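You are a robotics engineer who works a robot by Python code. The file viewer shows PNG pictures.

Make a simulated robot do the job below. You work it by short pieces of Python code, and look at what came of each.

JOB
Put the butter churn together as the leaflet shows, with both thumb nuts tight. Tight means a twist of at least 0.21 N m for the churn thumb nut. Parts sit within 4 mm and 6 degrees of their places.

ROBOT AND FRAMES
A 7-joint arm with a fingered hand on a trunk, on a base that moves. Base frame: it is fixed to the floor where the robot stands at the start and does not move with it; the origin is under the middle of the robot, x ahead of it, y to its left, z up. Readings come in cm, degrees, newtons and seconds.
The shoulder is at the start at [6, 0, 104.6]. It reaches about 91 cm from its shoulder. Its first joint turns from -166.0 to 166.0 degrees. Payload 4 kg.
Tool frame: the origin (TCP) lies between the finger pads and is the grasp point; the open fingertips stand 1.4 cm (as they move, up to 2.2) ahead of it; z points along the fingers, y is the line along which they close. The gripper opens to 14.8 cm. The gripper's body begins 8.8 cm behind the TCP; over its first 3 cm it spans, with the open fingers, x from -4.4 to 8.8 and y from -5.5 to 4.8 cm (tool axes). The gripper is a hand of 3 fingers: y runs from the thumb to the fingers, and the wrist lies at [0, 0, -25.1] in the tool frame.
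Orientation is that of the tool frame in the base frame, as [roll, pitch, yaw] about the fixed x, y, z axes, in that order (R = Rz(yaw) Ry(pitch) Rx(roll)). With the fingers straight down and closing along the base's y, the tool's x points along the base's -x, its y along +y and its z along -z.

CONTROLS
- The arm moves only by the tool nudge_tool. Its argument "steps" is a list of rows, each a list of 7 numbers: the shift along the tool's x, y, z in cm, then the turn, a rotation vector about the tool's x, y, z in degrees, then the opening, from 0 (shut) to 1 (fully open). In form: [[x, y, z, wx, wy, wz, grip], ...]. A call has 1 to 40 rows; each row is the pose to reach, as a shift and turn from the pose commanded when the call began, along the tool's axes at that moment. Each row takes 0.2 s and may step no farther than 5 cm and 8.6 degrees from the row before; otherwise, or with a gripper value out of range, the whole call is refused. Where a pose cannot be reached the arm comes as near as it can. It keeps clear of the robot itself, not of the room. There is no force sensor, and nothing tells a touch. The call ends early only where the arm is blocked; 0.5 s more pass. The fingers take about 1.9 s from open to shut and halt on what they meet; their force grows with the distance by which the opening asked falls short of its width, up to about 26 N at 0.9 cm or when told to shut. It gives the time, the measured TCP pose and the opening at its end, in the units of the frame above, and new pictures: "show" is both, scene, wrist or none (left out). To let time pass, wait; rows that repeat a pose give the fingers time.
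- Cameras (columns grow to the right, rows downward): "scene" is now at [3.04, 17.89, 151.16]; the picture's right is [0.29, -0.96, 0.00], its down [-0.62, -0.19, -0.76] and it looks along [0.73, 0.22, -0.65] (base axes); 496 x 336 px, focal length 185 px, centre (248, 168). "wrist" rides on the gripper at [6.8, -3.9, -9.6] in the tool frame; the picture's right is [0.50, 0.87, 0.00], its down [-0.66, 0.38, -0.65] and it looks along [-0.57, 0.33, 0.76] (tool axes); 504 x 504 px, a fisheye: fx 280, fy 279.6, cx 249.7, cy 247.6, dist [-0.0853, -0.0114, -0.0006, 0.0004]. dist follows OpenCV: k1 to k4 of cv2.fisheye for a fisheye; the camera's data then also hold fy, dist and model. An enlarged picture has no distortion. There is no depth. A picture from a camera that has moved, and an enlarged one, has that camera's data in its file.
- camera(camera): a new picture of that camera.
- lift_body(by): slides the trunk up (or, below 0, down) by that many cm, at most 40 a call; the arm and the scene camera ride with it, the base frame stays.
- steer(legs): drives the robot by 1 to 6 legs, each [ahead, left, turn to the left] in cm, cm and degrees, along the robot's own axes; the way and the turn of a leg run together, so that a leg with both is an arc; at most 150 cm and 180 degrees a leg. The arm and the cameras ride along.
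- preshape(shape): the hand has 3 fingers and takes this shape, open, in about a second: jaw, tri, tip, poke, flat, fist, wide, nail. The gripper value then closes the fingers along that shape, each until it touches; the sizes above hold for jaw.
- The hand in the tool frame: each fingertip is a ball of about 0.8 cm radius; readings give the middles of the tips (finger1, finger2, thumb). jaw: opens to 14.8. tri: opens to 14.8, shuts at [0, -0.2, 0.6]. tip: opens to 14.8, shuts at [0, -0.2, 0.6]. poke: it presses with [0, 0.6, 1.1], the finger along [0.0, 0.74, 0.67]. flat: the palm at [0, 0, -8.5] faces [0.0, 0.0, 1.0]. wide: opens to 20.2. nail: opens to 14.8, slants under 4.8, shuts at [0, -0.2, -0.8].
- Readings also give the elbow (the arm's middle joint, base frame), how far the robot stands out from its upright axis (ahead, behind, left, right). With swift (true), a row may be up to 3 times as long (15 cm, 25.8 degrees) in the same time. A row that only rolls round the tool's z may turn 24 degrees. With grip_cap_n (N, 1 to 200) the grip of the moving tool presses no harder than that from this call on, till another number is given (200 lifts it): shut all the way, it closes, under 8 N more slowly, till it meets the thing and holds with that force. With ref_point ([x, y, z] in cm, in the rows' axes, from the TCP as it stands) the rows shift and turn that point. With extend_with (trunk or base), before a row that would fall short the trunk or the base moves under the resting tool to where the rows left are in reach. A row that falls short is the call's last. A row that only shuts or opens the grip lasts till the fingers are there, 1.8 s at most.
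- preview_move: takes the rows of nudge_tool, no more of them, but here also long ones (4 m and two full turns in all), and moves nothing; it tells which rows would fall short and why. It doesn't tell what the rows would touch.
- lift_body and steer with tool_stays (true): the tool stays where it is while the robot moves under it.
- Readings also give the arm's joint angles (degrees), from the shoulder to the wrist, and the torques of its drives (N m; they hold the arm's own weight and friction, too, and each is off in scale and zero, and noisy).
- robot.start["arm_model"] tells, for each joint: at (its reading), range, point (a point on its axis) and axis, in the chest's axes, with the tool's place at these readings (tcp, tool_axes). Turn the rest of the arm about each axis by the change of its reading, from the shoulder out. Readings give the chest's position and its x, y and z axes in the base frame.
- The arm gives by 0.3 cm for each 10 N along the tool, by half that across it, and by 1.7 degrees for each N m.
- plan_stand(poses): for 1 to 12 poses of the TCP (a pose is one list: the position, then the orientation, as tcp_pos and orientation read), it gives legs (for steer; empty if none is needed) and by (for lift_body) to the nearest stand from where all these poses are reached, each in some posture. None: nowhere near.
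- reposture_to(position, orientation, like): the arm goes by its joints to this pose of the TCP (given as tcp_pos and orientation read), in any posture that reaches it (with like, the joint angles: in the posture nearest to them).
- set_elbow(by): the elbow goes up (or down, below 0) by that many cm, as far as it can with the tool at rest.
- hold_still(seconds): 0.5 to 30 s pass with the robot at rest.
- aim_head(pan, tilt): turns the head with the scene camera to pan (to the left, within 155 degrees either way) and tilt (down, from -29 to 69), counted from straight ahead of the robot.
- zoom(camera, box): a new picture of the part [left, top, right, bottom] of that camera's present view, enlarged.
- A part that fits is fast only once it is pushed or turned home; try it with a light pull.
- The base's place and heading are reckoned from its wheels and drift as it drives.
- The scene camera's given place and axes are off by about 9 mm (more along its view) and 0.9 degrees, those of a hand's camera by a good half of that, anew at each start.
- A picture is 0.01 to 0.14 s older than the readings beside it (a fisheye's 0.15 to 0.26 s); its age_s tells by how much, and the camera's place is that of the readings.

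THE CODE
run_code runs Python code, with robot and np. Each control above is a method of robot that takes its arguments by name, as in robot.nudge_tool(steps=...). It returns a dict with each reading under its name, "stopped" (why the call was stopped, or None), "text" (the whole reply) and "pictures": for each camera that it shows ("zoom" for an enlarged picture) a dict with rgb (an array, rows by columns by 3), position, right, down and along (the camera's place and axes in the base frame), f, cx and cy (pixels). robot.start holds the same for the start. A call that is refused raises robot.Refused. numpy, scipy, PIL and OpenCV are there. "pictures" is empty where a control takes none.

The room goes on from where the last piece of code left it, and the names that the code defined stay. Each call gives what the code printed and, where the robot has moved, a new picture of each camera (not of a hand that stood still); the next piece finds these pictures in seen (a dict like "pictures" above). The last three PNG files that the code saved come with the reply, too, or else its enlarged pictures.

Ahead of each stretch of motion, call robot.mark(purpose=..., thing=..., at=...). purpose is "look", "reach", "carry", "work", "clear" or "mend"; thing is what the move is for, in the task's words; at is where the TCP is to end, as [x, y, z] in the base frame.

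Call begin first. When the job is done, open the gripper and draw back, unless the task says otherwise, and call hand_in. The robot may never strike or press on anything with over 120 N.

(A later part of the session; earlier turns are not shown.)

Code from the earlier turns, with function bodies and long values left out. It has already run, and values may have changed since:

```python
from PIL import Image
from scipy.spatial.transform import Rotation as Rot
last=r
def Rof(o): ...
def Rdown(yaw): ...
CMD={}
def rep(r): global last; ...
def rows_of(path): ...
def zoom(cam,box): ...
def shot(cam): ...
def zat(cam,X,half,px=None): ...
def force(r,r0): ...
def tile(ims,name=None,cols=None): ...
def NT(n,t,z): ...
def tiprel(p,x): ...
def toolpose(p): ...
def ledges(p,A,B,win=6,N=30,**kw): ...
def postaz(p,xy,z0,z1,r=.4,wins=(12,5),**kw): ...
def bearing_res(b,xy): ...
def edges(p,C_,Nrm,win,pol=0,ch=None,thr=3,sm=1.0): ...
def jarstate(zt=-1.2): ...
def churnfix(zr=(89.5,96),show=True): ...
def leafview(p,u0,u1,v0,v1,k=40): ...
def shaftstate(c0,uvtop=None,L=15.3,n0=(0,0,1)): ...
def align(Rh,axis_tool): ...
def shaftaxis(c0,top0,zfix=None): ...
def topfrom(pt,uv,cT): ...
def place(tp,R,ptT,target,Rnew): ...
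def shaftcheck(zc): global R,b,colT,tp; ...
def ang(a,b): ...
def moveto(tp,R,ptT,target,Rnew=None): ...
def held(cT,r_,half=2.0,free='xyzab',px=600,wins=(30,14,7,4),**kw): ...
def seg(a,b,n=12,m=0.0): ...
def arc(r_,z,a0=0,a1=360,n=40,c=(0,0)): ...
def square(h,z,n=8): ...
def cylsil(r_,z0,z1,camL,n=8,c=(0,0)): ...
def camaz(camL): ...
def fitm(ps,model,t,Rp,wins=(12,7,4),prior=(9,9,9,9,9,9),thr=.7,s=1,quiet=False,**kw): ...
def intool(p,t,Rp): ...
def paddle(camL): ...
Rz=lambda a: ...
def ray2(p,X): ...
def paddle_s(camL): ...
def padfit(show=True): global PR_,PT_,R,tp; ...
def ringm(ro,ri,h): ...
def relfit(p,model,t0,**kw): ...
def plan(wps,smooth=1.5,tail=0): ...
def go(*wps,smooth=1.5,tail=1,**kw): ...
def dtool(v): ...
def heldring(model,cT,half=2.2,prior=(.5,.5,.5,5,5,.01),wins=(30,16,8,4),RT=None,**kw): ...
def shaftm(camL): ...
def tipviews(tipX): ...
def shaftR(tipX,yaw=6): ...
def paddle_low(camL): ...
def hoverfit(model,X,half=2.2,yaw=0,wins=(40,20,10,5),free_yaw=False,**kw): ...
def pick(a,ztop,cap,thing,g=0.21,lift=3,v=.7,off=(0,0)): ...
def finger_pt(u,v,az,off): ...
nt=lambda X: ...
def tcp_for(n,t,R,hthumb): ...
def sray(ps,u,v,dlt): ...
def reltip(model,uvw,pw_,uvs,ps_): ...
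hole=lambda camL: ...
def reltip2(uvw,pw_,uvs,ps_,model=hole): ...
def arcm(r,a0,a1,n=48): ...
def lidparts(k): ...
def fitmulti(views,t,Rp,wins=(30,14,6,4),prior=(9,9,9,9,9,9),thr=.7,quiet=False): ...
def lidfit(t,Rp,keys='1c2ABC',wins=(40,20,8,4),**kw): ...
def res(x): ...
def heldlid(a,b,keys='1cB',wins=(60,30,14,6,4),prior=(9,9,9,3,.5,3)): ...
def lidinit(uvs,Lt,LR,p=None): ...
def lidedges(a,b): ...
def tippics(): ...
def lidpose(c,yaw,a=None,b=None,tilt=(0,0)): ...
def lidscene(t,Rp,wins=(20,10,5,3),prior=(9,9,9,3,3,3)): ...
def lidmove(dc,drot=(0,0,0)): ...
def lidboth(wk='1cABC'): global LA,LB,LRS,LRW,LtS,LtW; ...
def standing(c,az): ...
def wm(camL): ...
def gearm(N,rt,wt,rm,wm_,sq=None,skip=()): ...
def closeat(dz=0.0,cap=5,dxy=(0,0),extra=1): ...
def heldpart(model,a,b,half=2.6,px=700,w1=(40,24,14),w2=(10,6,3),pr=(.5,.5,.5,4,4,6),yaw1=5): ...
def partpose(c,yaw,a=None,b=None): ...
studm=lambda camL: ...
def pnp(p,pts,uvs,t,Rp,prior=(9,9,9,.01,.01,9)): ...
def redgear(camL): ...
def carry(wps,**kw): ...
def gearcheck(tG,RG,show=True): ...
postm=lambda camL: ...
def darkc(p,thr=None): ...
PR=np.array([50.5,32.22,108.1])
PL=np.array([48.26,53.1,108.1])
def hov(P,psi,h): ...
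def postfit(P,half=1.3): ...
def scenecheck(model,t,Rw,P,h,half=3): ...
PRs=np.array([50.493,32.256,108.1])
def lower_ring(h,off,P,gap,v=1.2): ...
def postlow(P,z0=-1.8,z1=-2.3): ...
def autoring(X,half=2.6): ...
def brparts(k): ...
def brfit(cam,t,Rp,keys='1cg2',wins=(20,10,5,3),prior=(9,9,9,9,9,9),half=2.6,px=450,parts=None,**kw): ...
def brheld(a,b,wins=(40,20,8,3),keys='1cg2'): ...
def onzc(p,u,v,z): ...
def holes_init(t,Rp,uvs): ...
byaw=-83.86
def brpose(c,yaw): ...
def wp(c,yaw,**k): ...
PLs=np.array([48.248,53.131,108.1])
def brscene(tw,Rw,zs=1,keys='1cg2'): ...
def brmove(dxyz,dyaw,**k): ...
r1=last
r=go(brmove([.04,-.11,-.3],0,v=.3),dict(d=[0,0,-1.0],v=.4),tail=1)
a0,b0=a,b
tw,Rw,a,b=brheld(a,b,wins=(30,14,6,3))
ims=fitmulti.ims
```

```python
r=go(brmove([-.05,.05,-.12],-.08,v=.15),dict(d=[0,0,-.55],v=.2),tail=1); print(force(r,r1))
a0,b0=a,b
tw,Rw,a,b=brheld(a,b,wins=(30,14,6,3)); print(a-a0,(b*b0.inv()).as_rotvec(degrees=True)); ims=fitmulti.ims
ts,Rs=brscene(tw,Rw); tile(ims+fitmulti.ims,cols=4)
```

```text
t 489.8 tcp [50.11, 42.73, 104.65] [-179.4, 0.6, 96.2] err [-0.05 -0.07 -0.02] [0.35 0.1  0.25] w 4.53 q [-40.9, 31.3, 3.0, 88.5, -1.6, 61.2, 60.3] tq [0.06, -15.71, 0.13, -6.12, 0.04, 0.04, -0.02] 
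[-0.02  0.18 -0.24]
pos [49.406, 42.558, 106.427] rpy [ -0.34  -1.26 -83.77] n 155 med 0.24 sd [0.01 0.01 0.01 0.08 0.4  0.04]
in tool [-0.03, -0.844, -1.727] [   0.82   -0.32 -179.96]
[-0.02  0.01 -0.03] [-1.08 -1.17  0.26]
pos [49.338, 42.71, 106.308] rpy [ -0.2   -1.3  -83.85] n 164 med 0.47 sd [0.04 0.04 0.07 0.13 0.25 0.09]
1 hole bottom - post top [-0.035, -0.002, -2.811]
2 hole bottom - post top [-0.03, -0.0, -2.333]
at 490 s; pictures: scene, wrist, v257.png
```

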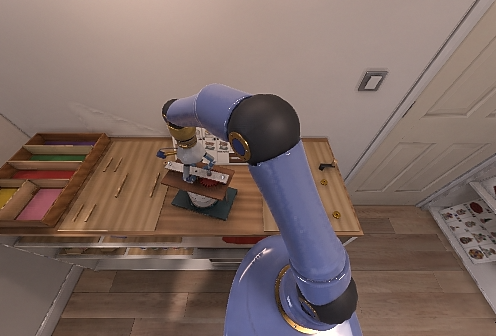

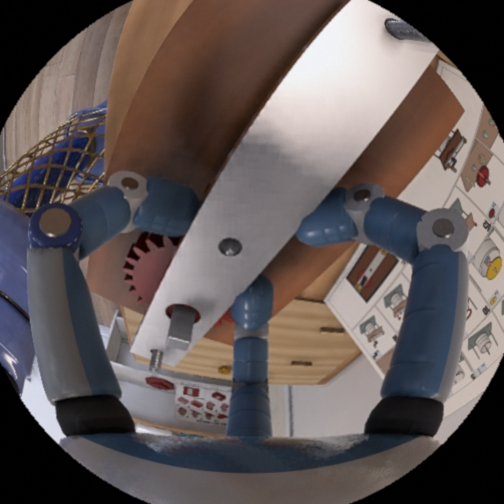

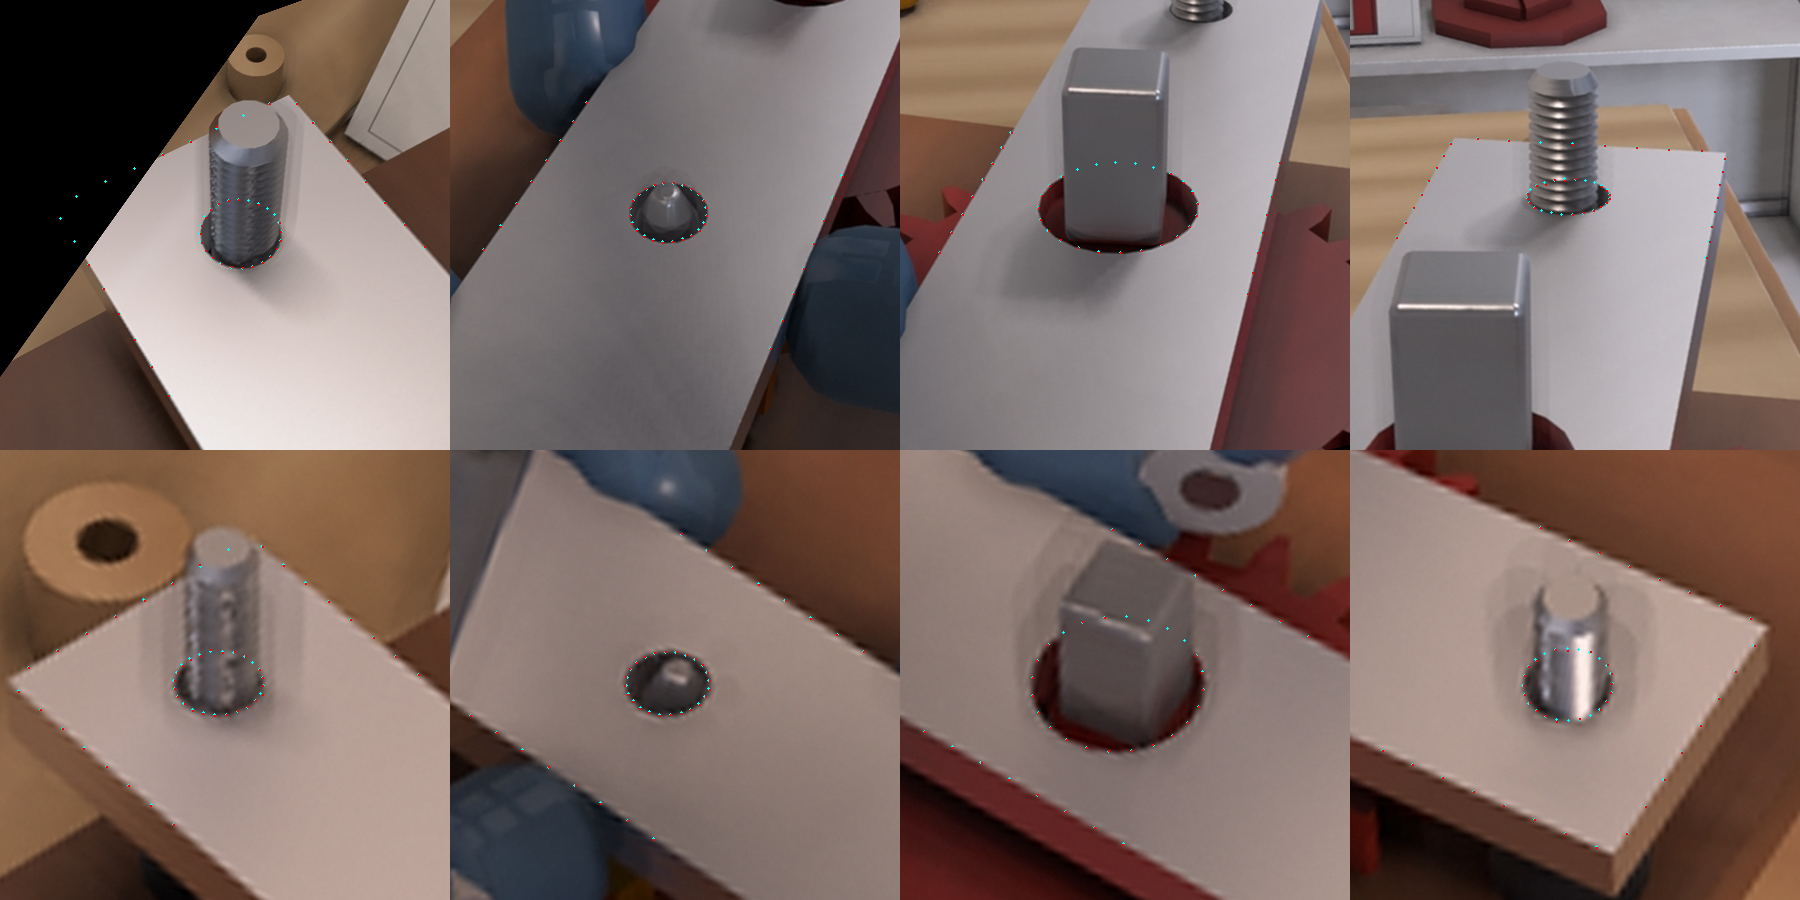

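```python
ey=Rz(byaw).apply([0,1,0]); Rc=Rot.from_rotvec(np.radians(1.0)*ey)*CMD['R']
r=go(dict(p=CMD['p']+CMD['R'].apply(a)-Rc.apply(a)+[0,0,-.24],R=Rc,T=3),tail=1); print(force(r,r1))
tw,Rw,a,b=brheld(a,b,wins=(30,14,6,3))
robot.mark(purpose='clear',thing='bridge',at=[50.2,42.7,111.5])
r=go(dict(g=.325,T=3),dict(d=[0,0,.25],g=.36,T=2),dict(d=[0,0,.6],g=.385,T=2),dict(d=[0,0,2.0],v=1.5),tail=1); print(r['fingertips'])
tw,Rw,a,b=brfit('wrist',np.r_[tw[:2],106.0],Rz(byaw),wins=(30,14,6,3),prior=(2,2,2,5,5,3)); ims=fitmulti.ims
ts,Rs=brscene(tw,Rw); tile(ims+fitmulti.ims,cols=4)
```

```text
t 491.1 tcp [50.22, 42.75, 104.38] [-179.7, -0.2, 96.2] err [ 0.07 -0.08 -0.05] [ 0.18 -0.23  0.25] w 4.5 q [-40.8, 31.0, 3.1, 89.5, -1.5, 59.7, 60.2] tq [-0.07, -16.05, 0.31, -6.04, 0.09, 0.0, 0.0] 
[ 0.2   0.01 -0.41]
pos [49.3, 42.659, 106.015] rpy [  0.32  -0.25 -83.79] n 147 med 0.21 sd [0.01 0.01 0.01 0.09 0.43 0.04]
in tool [-0.039, -0.879, -1.708] [ -0.42   0.81 179.99]
t 493.6 tcp [50.07, 42.72, 107.29] [-179.7, -0.2, 96.2] err [-0.08 -0.11  0.01] [ 0.18 -0.23  0.25] w 5.61 q [-40.7, 28.8, 3.1, 87.4, -1.3, 63.9, 60.0] tq [-0.19, -14.16, 0.25, -6.04, 0.05, 0.05, 0.02] 
[[3.06, 1.82, -0.36], [-3.01, 1.84, -0.29], [0.03, -3.62, -0.23]]
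pos [49.152, 42.676, 106.218] rpy [  0.1   -0.01 -83.79] n 161 med 0.26 sd [0.   0.01 0.01 0.1  0.48 0.04]
in tool [0.07, -0.833, 1.148] [   0.25   -0.67 -179.97]
pos [49.264, 42.697, 106.027] rpy [  0.08  -0.02 -83.91] n 148 med 0.48 sd [0.04 0.04 0.07 0.13 0.26 0.08]
1 hole bottom - post top [-0.098, 0.007, -2.856]
2 hole bottom - post top [-0.113, 0.0, -2.85]
at 494 s; pictures: scene, wrist, v258.png
```

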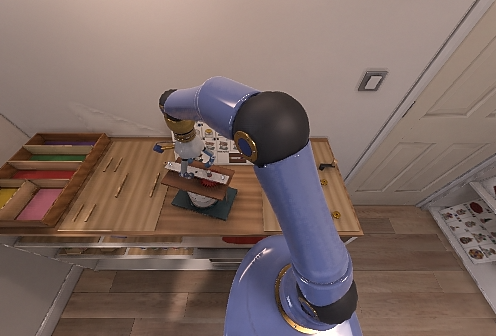

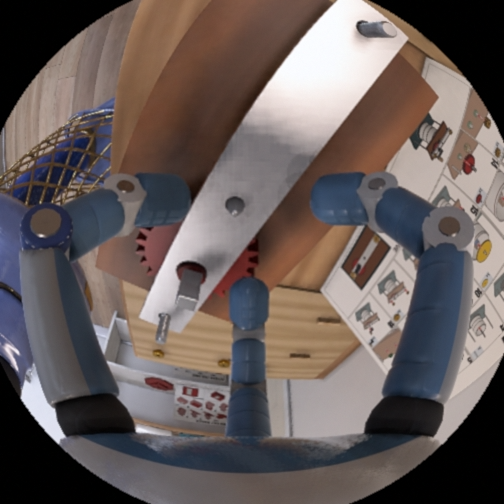

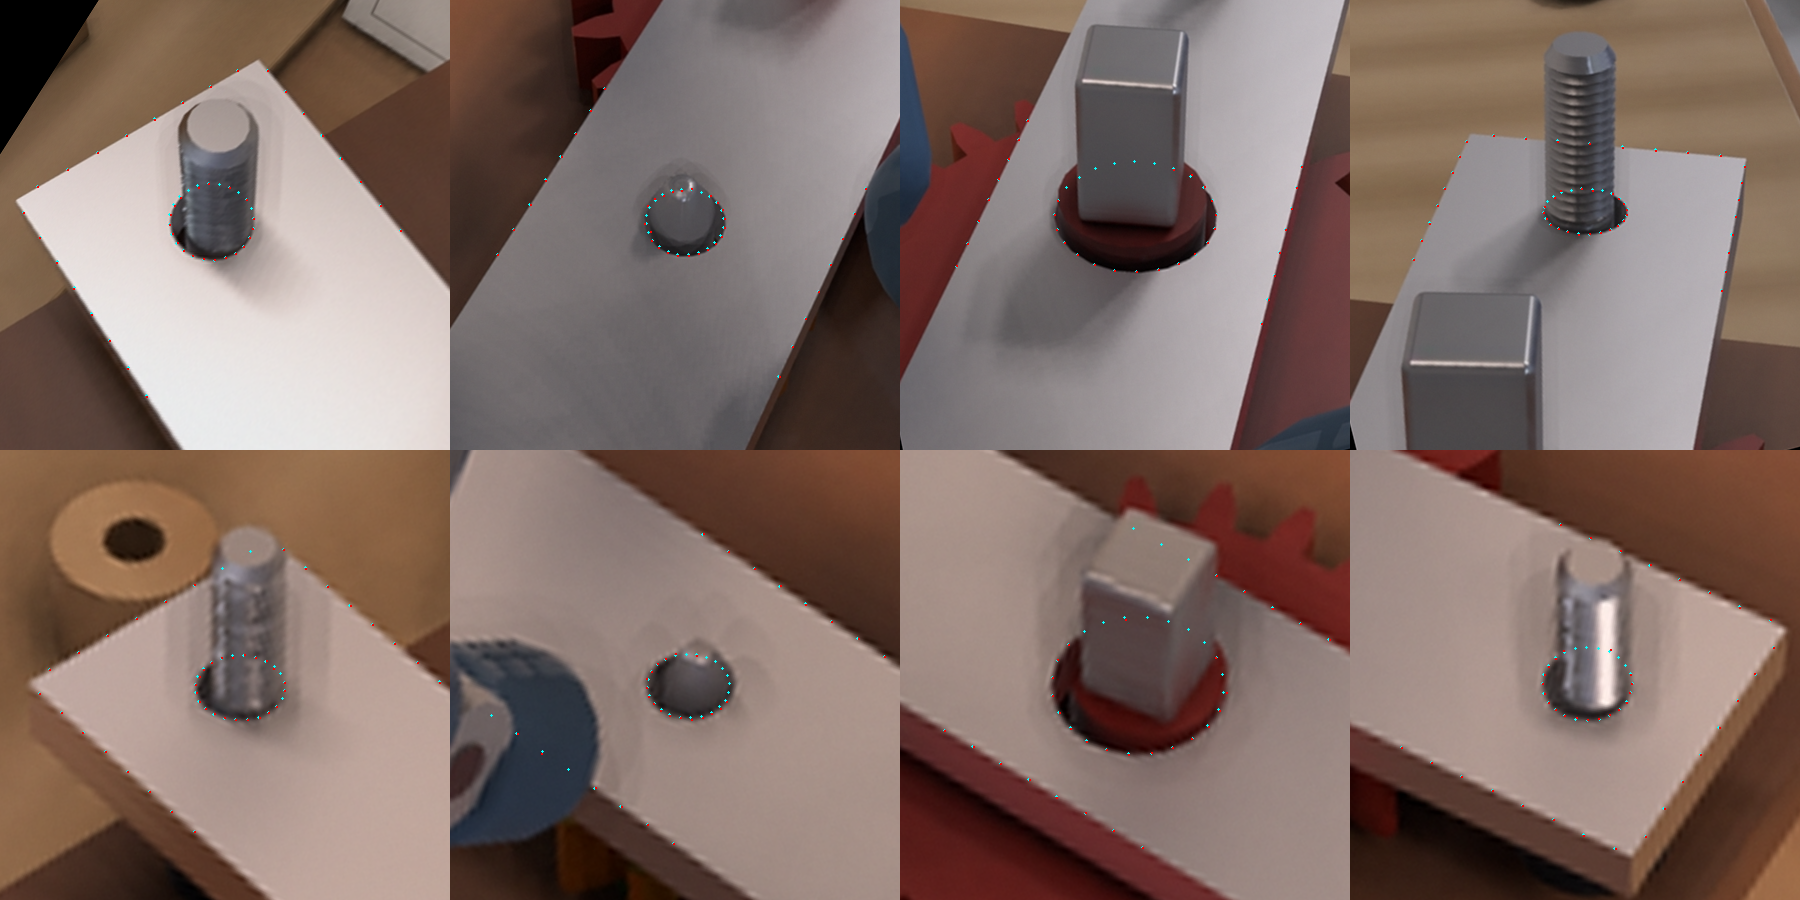

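```python
N1=np.array([77.37,-4.33,88.4]); N2=np.array([63.0,-11.5,88.4])
p1=zat('scene',N1+[0,0,-.6],2.6,600); p2=zat('scene',N2+[0,0,-.6],2.6,600)
b_=shot('scene'); pl=zoom('scene',[205,125,265,168])
tile([p1,p2,zat('wrist',PR+[0,0,-1],1.6,600)]); tile([Image.fromarray(pl['rgb']).resize((1488,1066),Image.LANCZOS)])
import os; print([f for f in os.listdir('.') if not f.startswith('v') and 'zoom' not in f][:40])
```

```text
['now.json', '.link', '.new', 'a.png', '.mark', 'c.png', '.shown', 'printed.txt', 'pics', 'b.png']
at 494 s; pictures: v259.png, v260.png
```

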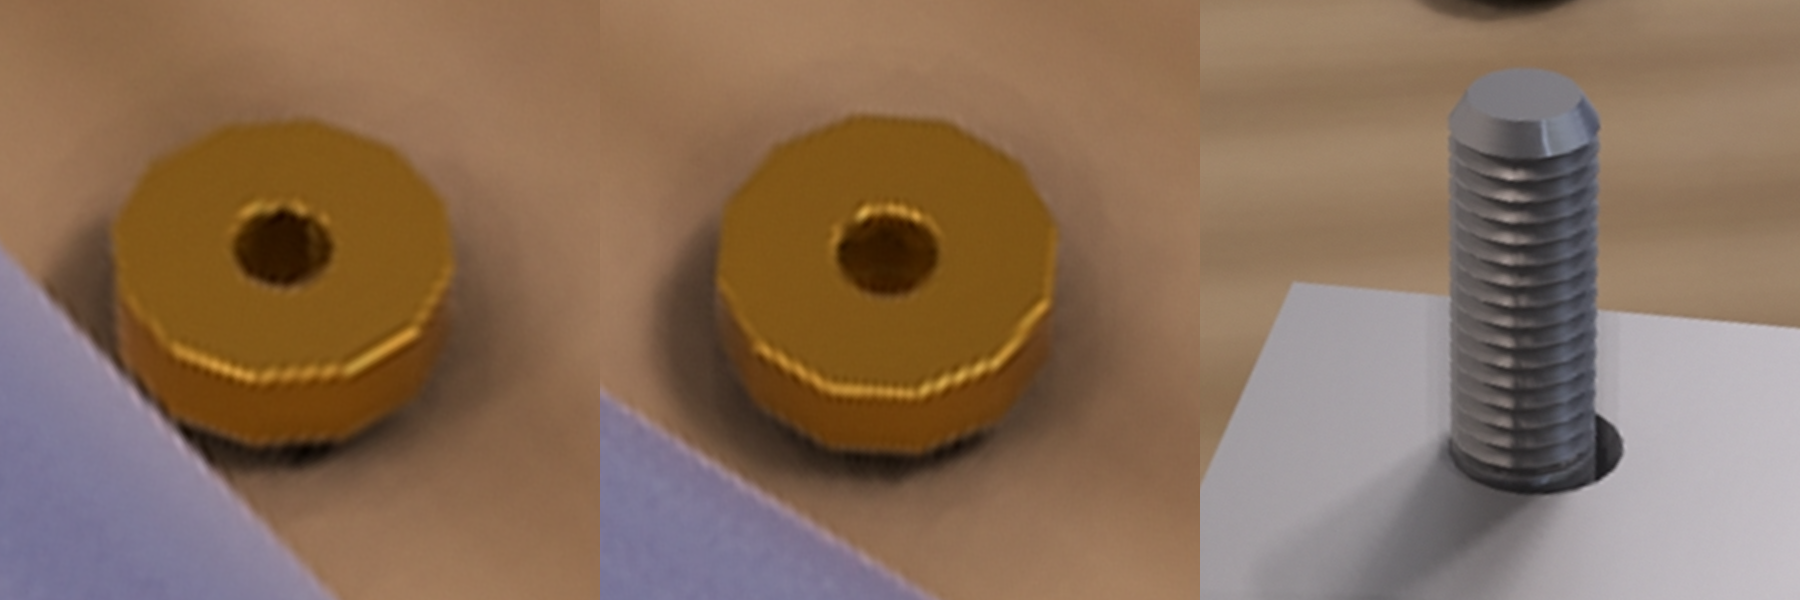

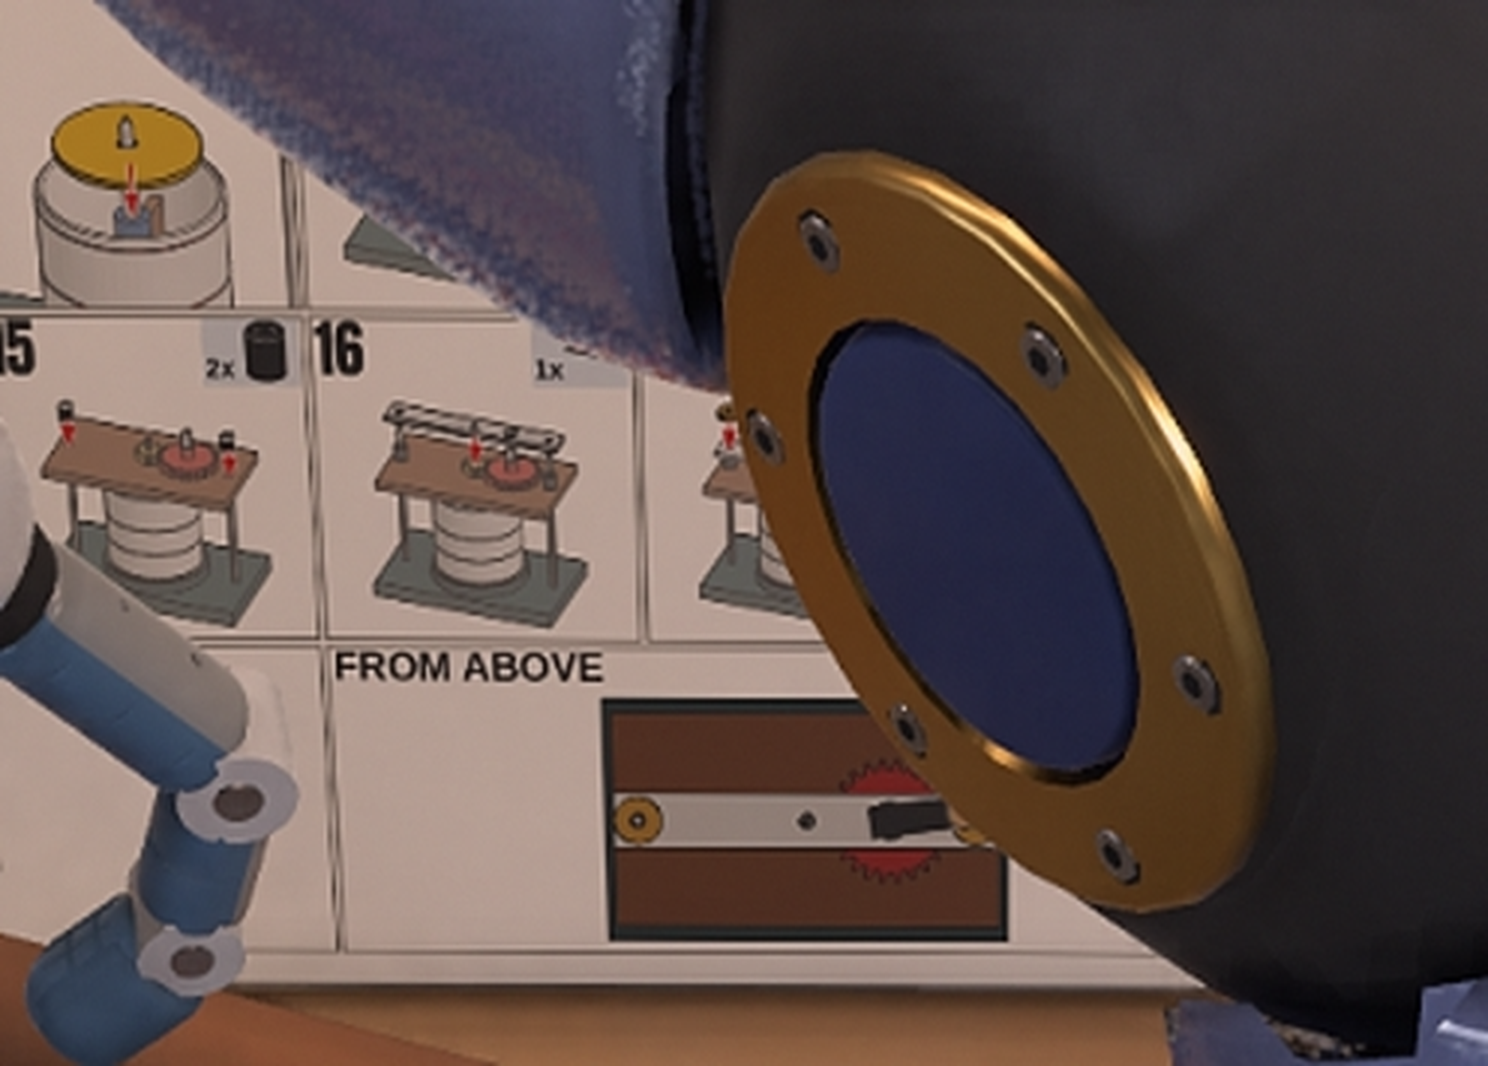

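```python
def nutm(camL,Rn=1.5):
    az=camaz(camL); P=[(Rn*np.cos(np.radians(15+30*k)),Rn*np.sin(np.radians(15+30*k))) for k in range(-1,12)]
    out=[]
    for k in range(12):
        dz=abs((30*k-az+180)%360-180)
        out.append(seg((*P[k],-0.02),(*P[k+1],-0.02),4,.2))
        if dz<50: out.append(seg((*P[k],-1.0),(*P[k+1],-1.0),4,.2))
    return out+[arc(.45,0,n=16)]
NY=[]
for p,N_ in ((p1,N1),(p2,N2)):
    best=None
    for y0 in (0,10,20):
        t_,R_=fitm(p,nutm,N_,Rz(y0),wins=(40,20,8),prior=(1,1,.01,.01,.01,.01),quiet=True)
        t_,R_=fitm(p,nutm,t_,R_,wins=(8,5),prior=(1,1,.01,.01,.01,15))
    NY.append((t_,R_.as_euler('xyz',degrees=True)[2],fitm.ims[0]))
tile([n[2] for n in NY])
```

```text
pos [77.485, -4.206, 88.4] rpy [-0.   -0.   -5.15] n 64 med 1.9 sd [0.01 0.01 0.01 0.01 0.01 1.84]
pos [77.488, -4.204, 88.401] rpy [-0.   -0.   14.79] n 60 med 1.92 sd [0.01 0.01 0.01 0.01 0.01 1.8 ]
pos [77.485, -4.205, 88.4] rpy [-0.   -0.   20.64] n 63 med 1.17 sd [0.01 0.01 0.01 0.01 0.01 1.9 ]
pos [63.124, -11.441, 88.4] rpy [-0.  -0.  -0.9] n 70 med 1.0 sd [0.01 0.01 0.01 0.01 0.01 1.61]
pos [63.131, -11.446, 88.4] rpy [-0.   -0.    3.24] n 67 med 1.45 sd [0.01 0.01 0.01 0.01 0.01 1.69]
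pos [63.131, -11.448, 88.4] rpy [-0.   -0.   27.92] n 67 med 1.25 sd [0.01 0.01 0.01 0.01 0.01 1.57]
at 494 s; pictures: v261.png
```

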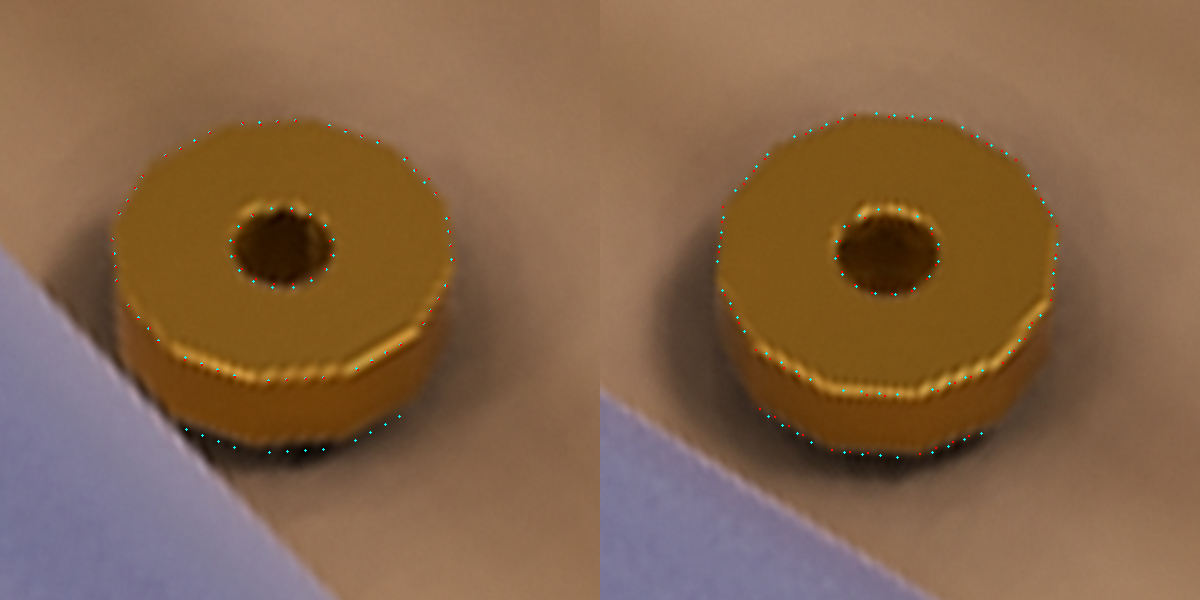

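```python
N1=NY[0][0].copy(); N2=NY[1][0].copy()
r=go(dict(d=[0,0,2.5],v=2),dict(p=[51.5,40.5,112.5],R=Rdown(102),v=3))
robot.mark(purpose='reach',thing='thumb nut',at=[77.5,-4.2,88.4])
r=robot.preshape(shape='tri'); CMD['g']=1.0; rep(r)
wps=[dict(p=NT(62,5,112.5),R=Rdown(135),g=.6),dict(p=NT(66,-18,105),R=Rdown(175),g=.3),dict(p=N1+[0,0,6.5],R=Rdown(202)),dict(p=N1+[0,0,2.8],v=1.8)]
r=carry(wps)
def nutfit(X,R0,prior=(1,1,1,.01,.01,8),half=2.6,w1=(50,25,12)):
    p=zat('wrist',X,half,700)
    t,Rw=fitm(p,nutm,X,R0,wins=w1,prior=(1,1,.05,.01,.01,.01),quiet=True)
    t,Rw=fitm(p,nutm,t,Rw,wins=(10,6,3),prior=prior); a,b=intool(p,t,Rw); nutfit.p=p; heldring.p=p
    print('in tool',a.round(3).tolist(),'axis',np.degrees(b.apply([0,0,1.])[:2])); return a,b,t,Rw
a,b,t_,R_=nutfit(N1,Rz(22))
pl=zoom('scene',[165,98,265,168])
tile([nutfit.p,fitm.ims[0]]); tile([Image.fromarray(zoom('scene',[225,128,265,168])['rgb']).resize((1200,int(1200*336/496)),Image.LANCZOS)])
```

```text
t 495.0 tcp [51.54, 40.38, 112.53] [-179.9, -0.3, 102.2] err [ 0.04 -0.12  0.03] [0.27 0.16 0.2 ] w 5.61 q [-37.5, 23.7, 3.9, 85.8, -1.4, 70.3, 51.5] tq [0.15, -13.77, 0.49, -5.76, 0.12, -0.04, 0.01] 
t 495.9 tcp [51.5, 40.4, 112.52] [-179.9, -0.2, 102.2] err [ 0.   -0.1   0.02] [0.17 0.14 0.2 ] w 13.91 q [-37.5, 23.8, 3.9, 85.8, -1.5, 70.3, 51.6] tq [-0.01, -13.56, 0.27, -5.92, 0.04, 0.0, 0.0] 
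t 500.1 tcp [77.32, -4.44, 91.28] [179.8, -0.1, -157.9] err [-0.16 -0.23  0.08] [0.15 0.17 0.1 ] w 4.52 q [23.8, 40.8, -0.6, 99.4, 0.7, 40.0, -114.6] tq [-0.4, -16.28, -0.14, -4.32, -0.04, -0.05, 0.04] 
pos [77.467, -4.226, 88.183] rpy [ 0.    0.   21.66] n 64 med 0.63 sd [0.02 0.02 0.04 0.01 0.01 1.57]
in tool [-0.168, 0.192, 3.117] axis [0.04 0.06]
at 500 s; pictures: scene, wrist, v262.png, v263.png
```

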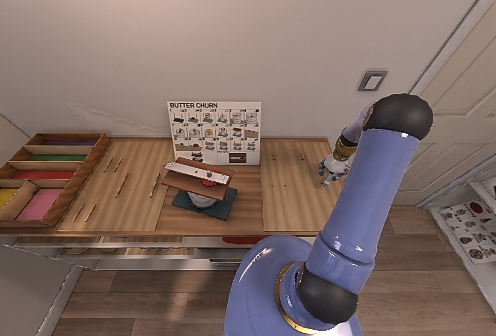

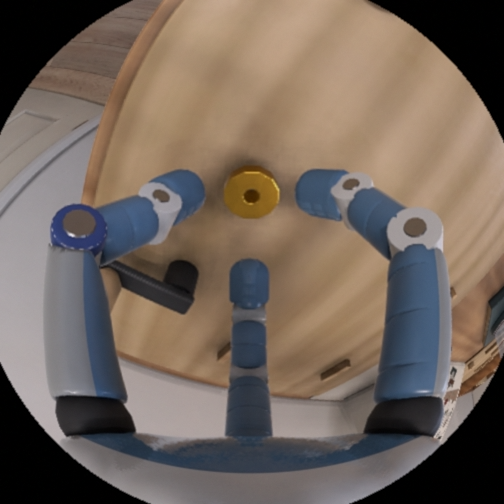

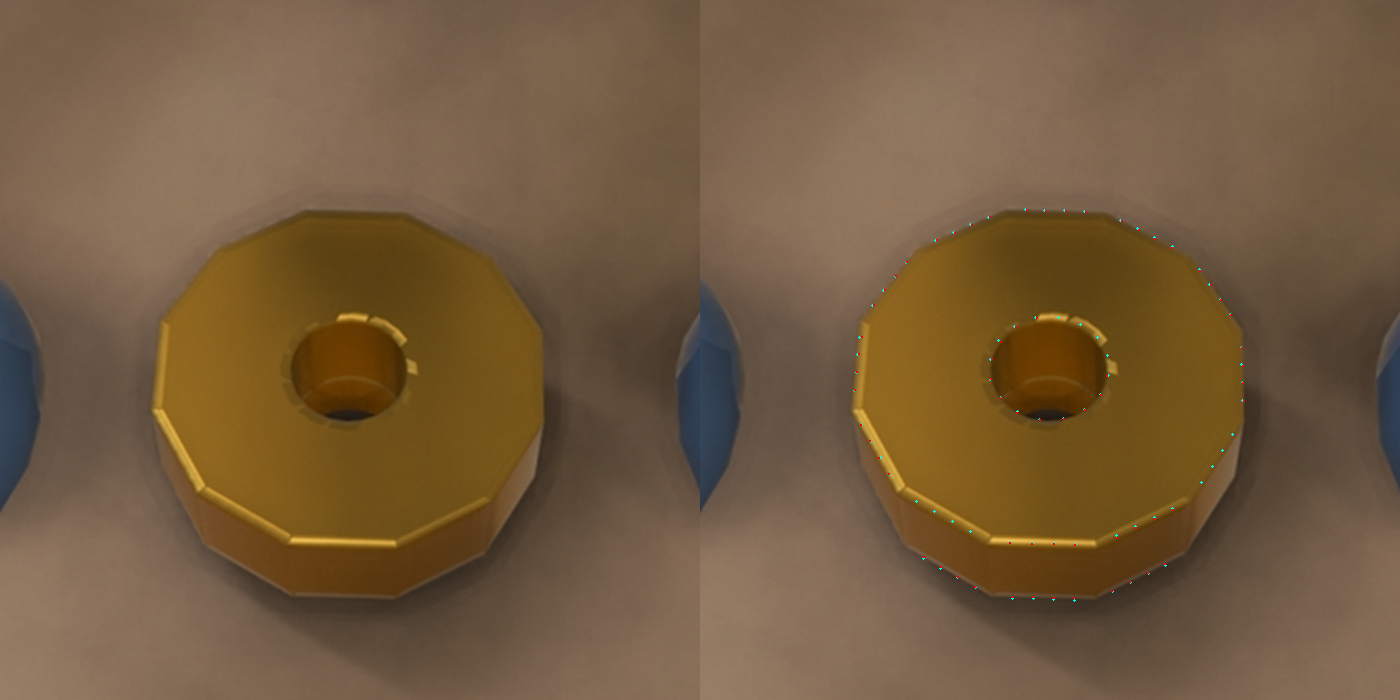

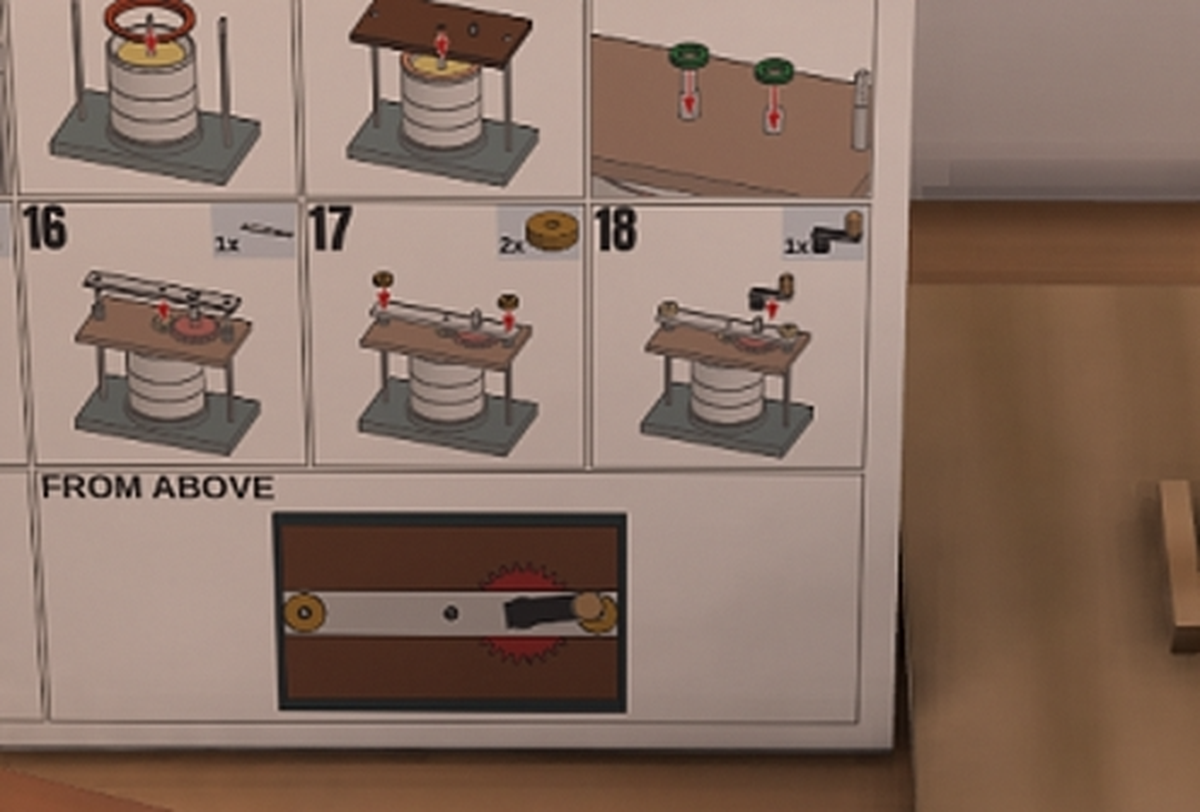

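```python
a_h=a.copy(); z_h=last['tcp_pos'][2]
dxy=CMD['R'].apply([a[0],a[1],0])
r=go(dict(d=dxy+[0,0,-1.2],v=1.4),dict(d=[0,0,-1.55],g=.25,v=1.0),tail=2)
a,b,t_,R_=nutfit(t_,R_,w1=(30,16,10))
print('moved',z_h-last['tcp_pos'][2],'seen',a_h[2]-a[2])
tile([nutfit.p,fitm.ims[0]])
```

```text
t 501.4 tcp [77.61, -4.08, 88.62] [180.0, 0.0, -158.0] err [ 0.04 -0.12  0.17] [0. 0. 0.] w 3.66 q [23.5, 44.4, -0.3, 98.7, 0.5, 36.9, -114.0] tq [0.51, -15.69, -0.06, -4.44, -0.04, 0.03, -0.05] 
pos [77.559, -4.1, 88.476] rpy [ 0.    0.   22.18] n 58 med 0.51 sd [0.01 0.02 0.03 0.01 0.01 1.53]
in tool [0.093, -0.048, 0.007] axis [0.03 0.11]
moved 2.6599999999999966 seen 3.1097062244728066
at 501 s; pictures: scene, wrist, v264.png
```

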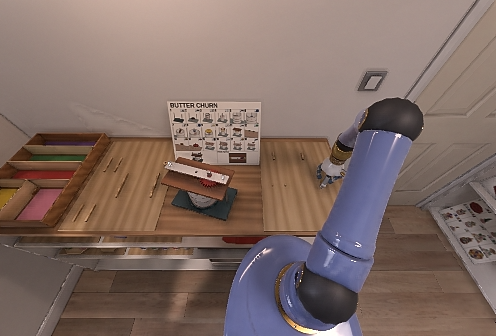

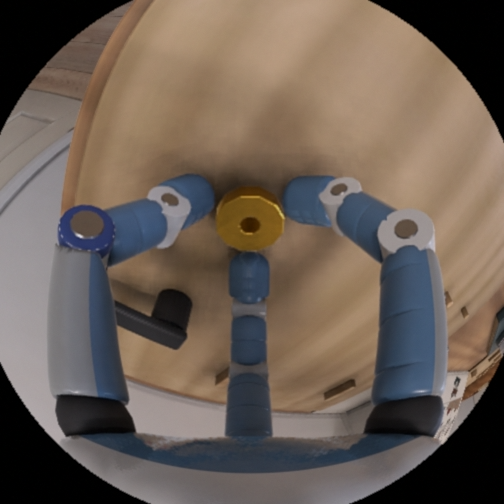

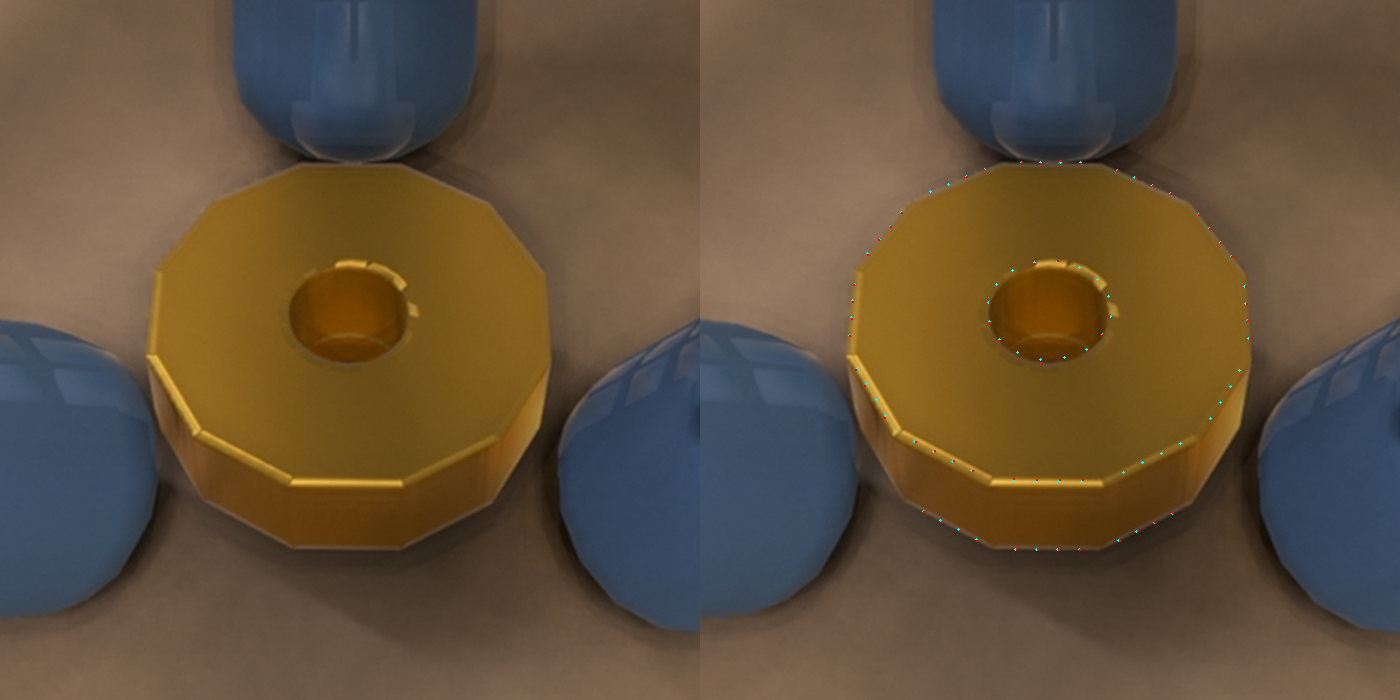

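```python
r=closeat(dz=0.0,cap=5,dxy=(0.07,-0.05))
robot.mark(purpose='carry',thing='thumb nut',at=[48.25,53.13,109.3])
r=go(dict(d=[0,0,2.5],v=1.2),tail=2)
def nutheld(a,b,w1=(30,16,10)):
    tp=np.array(last['tcp_pos']); Rt=Rof(last['orientation']); return nutfit(tp+Rt.apply(a),Rt*b,prior=(.5,.5,.5,5,5,8),w1=w1)
a,b,t_,R_=nutheld(np.array([0,0,0.0]),b)
tile([nutfit.p,fitm.ims[0]])
```

```text
t 502.9 tcp [77.6, -4.17, 88.6] [180.0, 0.0, -158.0] err [ 0.08 -0.13  0.15] [0. 0. 0.] w 2.35 q [23.6, 44.2, -0.3, 98.9, 0.5, 36.9, -114.0] tq [-0.11, -16.31, -0.01, -4.29, 0.02, 0.03, 0.0] 
tips [[1.8, 1.04, 0.59], [-1.83, 0.98, 0.62], [-0.06, -2.03, 0.55]]
t 504.2 tcp [77.64, -4.03, 90.86] [180.0, 0.0, -158.0] err [ 0.12  0.01 -0.09] [0. 0. 0.] w 2.39 q [23.6, 41.4, -0.2, 98.9, 0.3, 39.8, -113.7] tq [0.1, -15.54, 0.02, -4.83, -0.01, 0.04, 0.01] 
pos [77.728, -3.957, 90.839] rpy [ 2.44 -0.77 24.34] n 50 med 0.52 sd [0.02 0.02 0.04 0.86 0.77 1.75]
in tool [-0.107, 0.066, 0.121] axis [ 0.57 -2.34]
at 504 s; pictures: scene, wrist, v265.png
```

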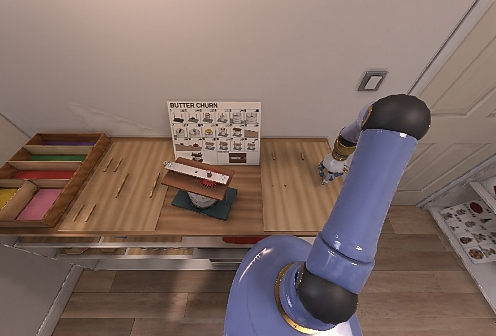

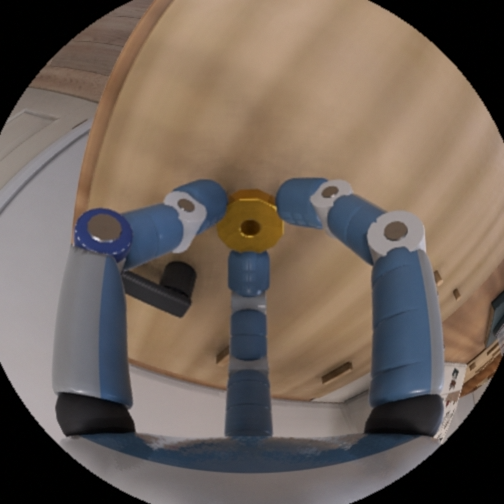

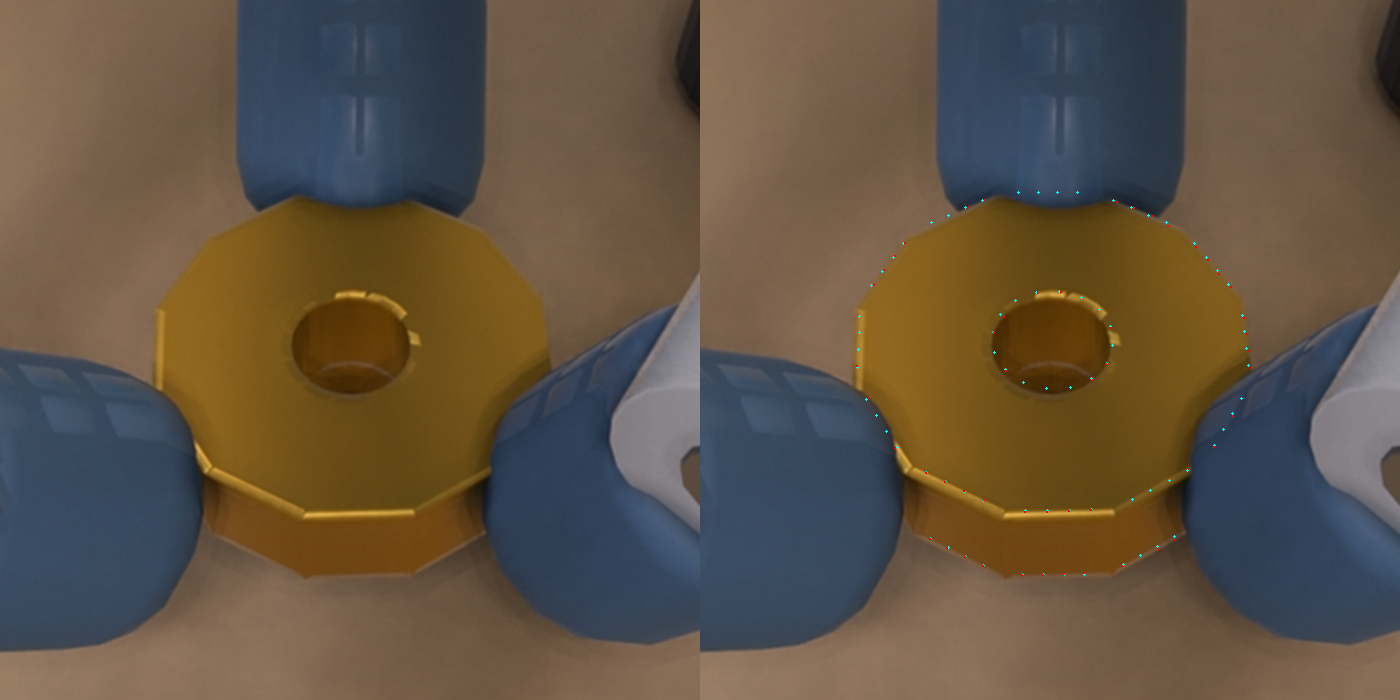

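```python
a0=a.copy()
def nhov(P,psi,h):
    R=Rdown(psi); return P+[0,0,h]-R.apply(a+b.apply([0,0,-1.4]))
wps=[dict(p=N1+[-1,1,8],R=Rdown(208),v=3),dict(p=NT(66,-15,106),R=Rdown(232)),dict(p=NT(65,3,113),R=Rdown(262)),dict(p=NT(64.7,22,113),R=Rdown(300)),dict(p=nhov(PL,322,3.2),R=Rdown(322),v=3),dict(p=nhov(PL,322,2.4),v=.8)]
print(len(plan(wps)))
t=robot.preview_move(steps=rows_of(plan(wps,tail=2)))['text']; print(t)
if 'every row is in reach' in t:
    r=go(*wps,tail=2,grip_cap_n=4)
    a,b,t_,R_=nutheld(a,b); im=fitm.ims[0]; print(a-a0)
    tL=postfit(PL)
    tile([im,postfit.im,zat('scene',PL+[0,0,1.5],4,600)])
```

```text
23
every row is in reach
fingertips at the last pose, as now bent (base frame): [[49.1, 51.0, 111.4], [46.4, 53.2, 111.5], [49.6, 54.6, 111.4]]
t 509.3 tcp [48.32, 53.22, 111.91] [179.9, 0.1, -37.8] err [-0.11  0.1  -0.11] [-0.02  0.14  0.2 ] w 2.35 q [-34.4, 48.7, 34.1, 50.5, -24.9, 86.6, -149.9] tq [0.4, -18.71, 2.52, -5.35, 0.02, -0.07, 0.02] 
pos [48.225, 53.18, 111.756] rpy [  0.01   1.26 145.05] n 55 med 0.54 sd [0.03 0.01 0.04 0.84 0.57 1.5 ]
in tool [-0.087, -0.001, 0.027] axis [-1.21  0.19]
[ 0.02 -0.07 -0.09]
pos [48.298, 53.095, 108.1] rpy [ 0. -0. -0.] n 29 med 0.41 sd [0.01 0.   0.01 0.01 0.01 0.01]
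at 509 s; pictures: scene, wrist, v266.png
```

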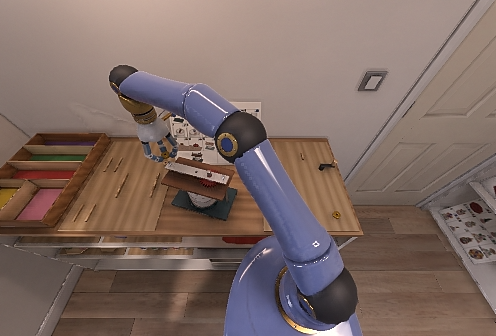

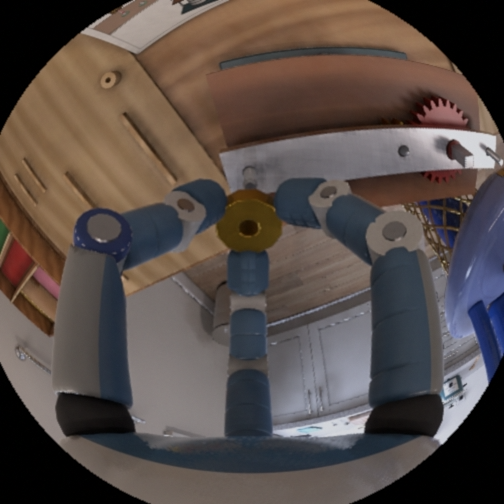

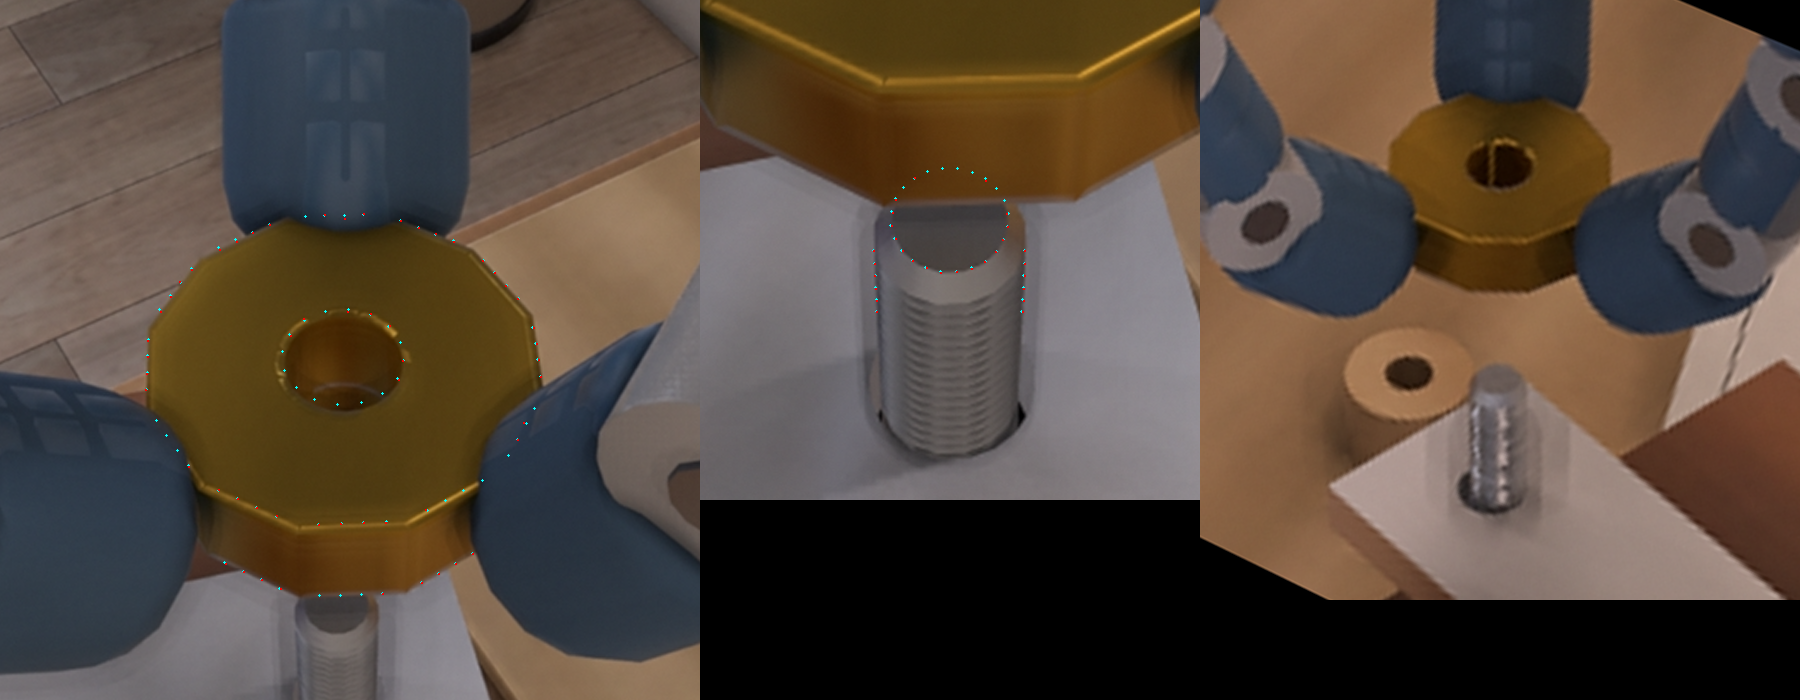

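```python
def nutm(camL,Rn=1.5):
    az=camaz(camL); V=lambda R_:[(R_*np.cos(np.radians(15+30*k)),R_*np.sin(np.radians(15+30*k))) for k in range(-1,12)]
    P=V(1.49); out=[]
    for k in range(12):
        dz=abs((30*k-az+180)%360-180)
        if dz>75: out.append(seg((*P[k],-0.03),(*P[k+1],-0.03),6,.15))
        if dz<50: out.append(seg((*P[k],-.98),(*P[k+1],-.98),6,.15))
    return out+[arc(.44,-.03,n=24)]
a,b,t_,R_=nutheld(a,b,w1=(14,10,8)); im=fitm.ims[0]
dw=t_+R_.apply([0,0,-1.4])-tL; print('wrist bottom-post',dw)
ds=scenecheck(nutm,t_,R_,PLs,1.4)
tile([im,scenecheck.im])
```

```text
pos [48.287, 53.175, 111.807] rpy [  0.73  -0.38 145.09] n 73 med 0.48 sd [0.02 0.01 0.04 0.79 0.82 1.54]
in tool [-0.034, -0.035, -0.024] axis [ 0.39 -0.62]
wrist bottom-post [-0.03  0.07  2.31]
scene: bottom-post [0.169, 0.226, 2.307]
at 509 s; pictures: v267.png
```

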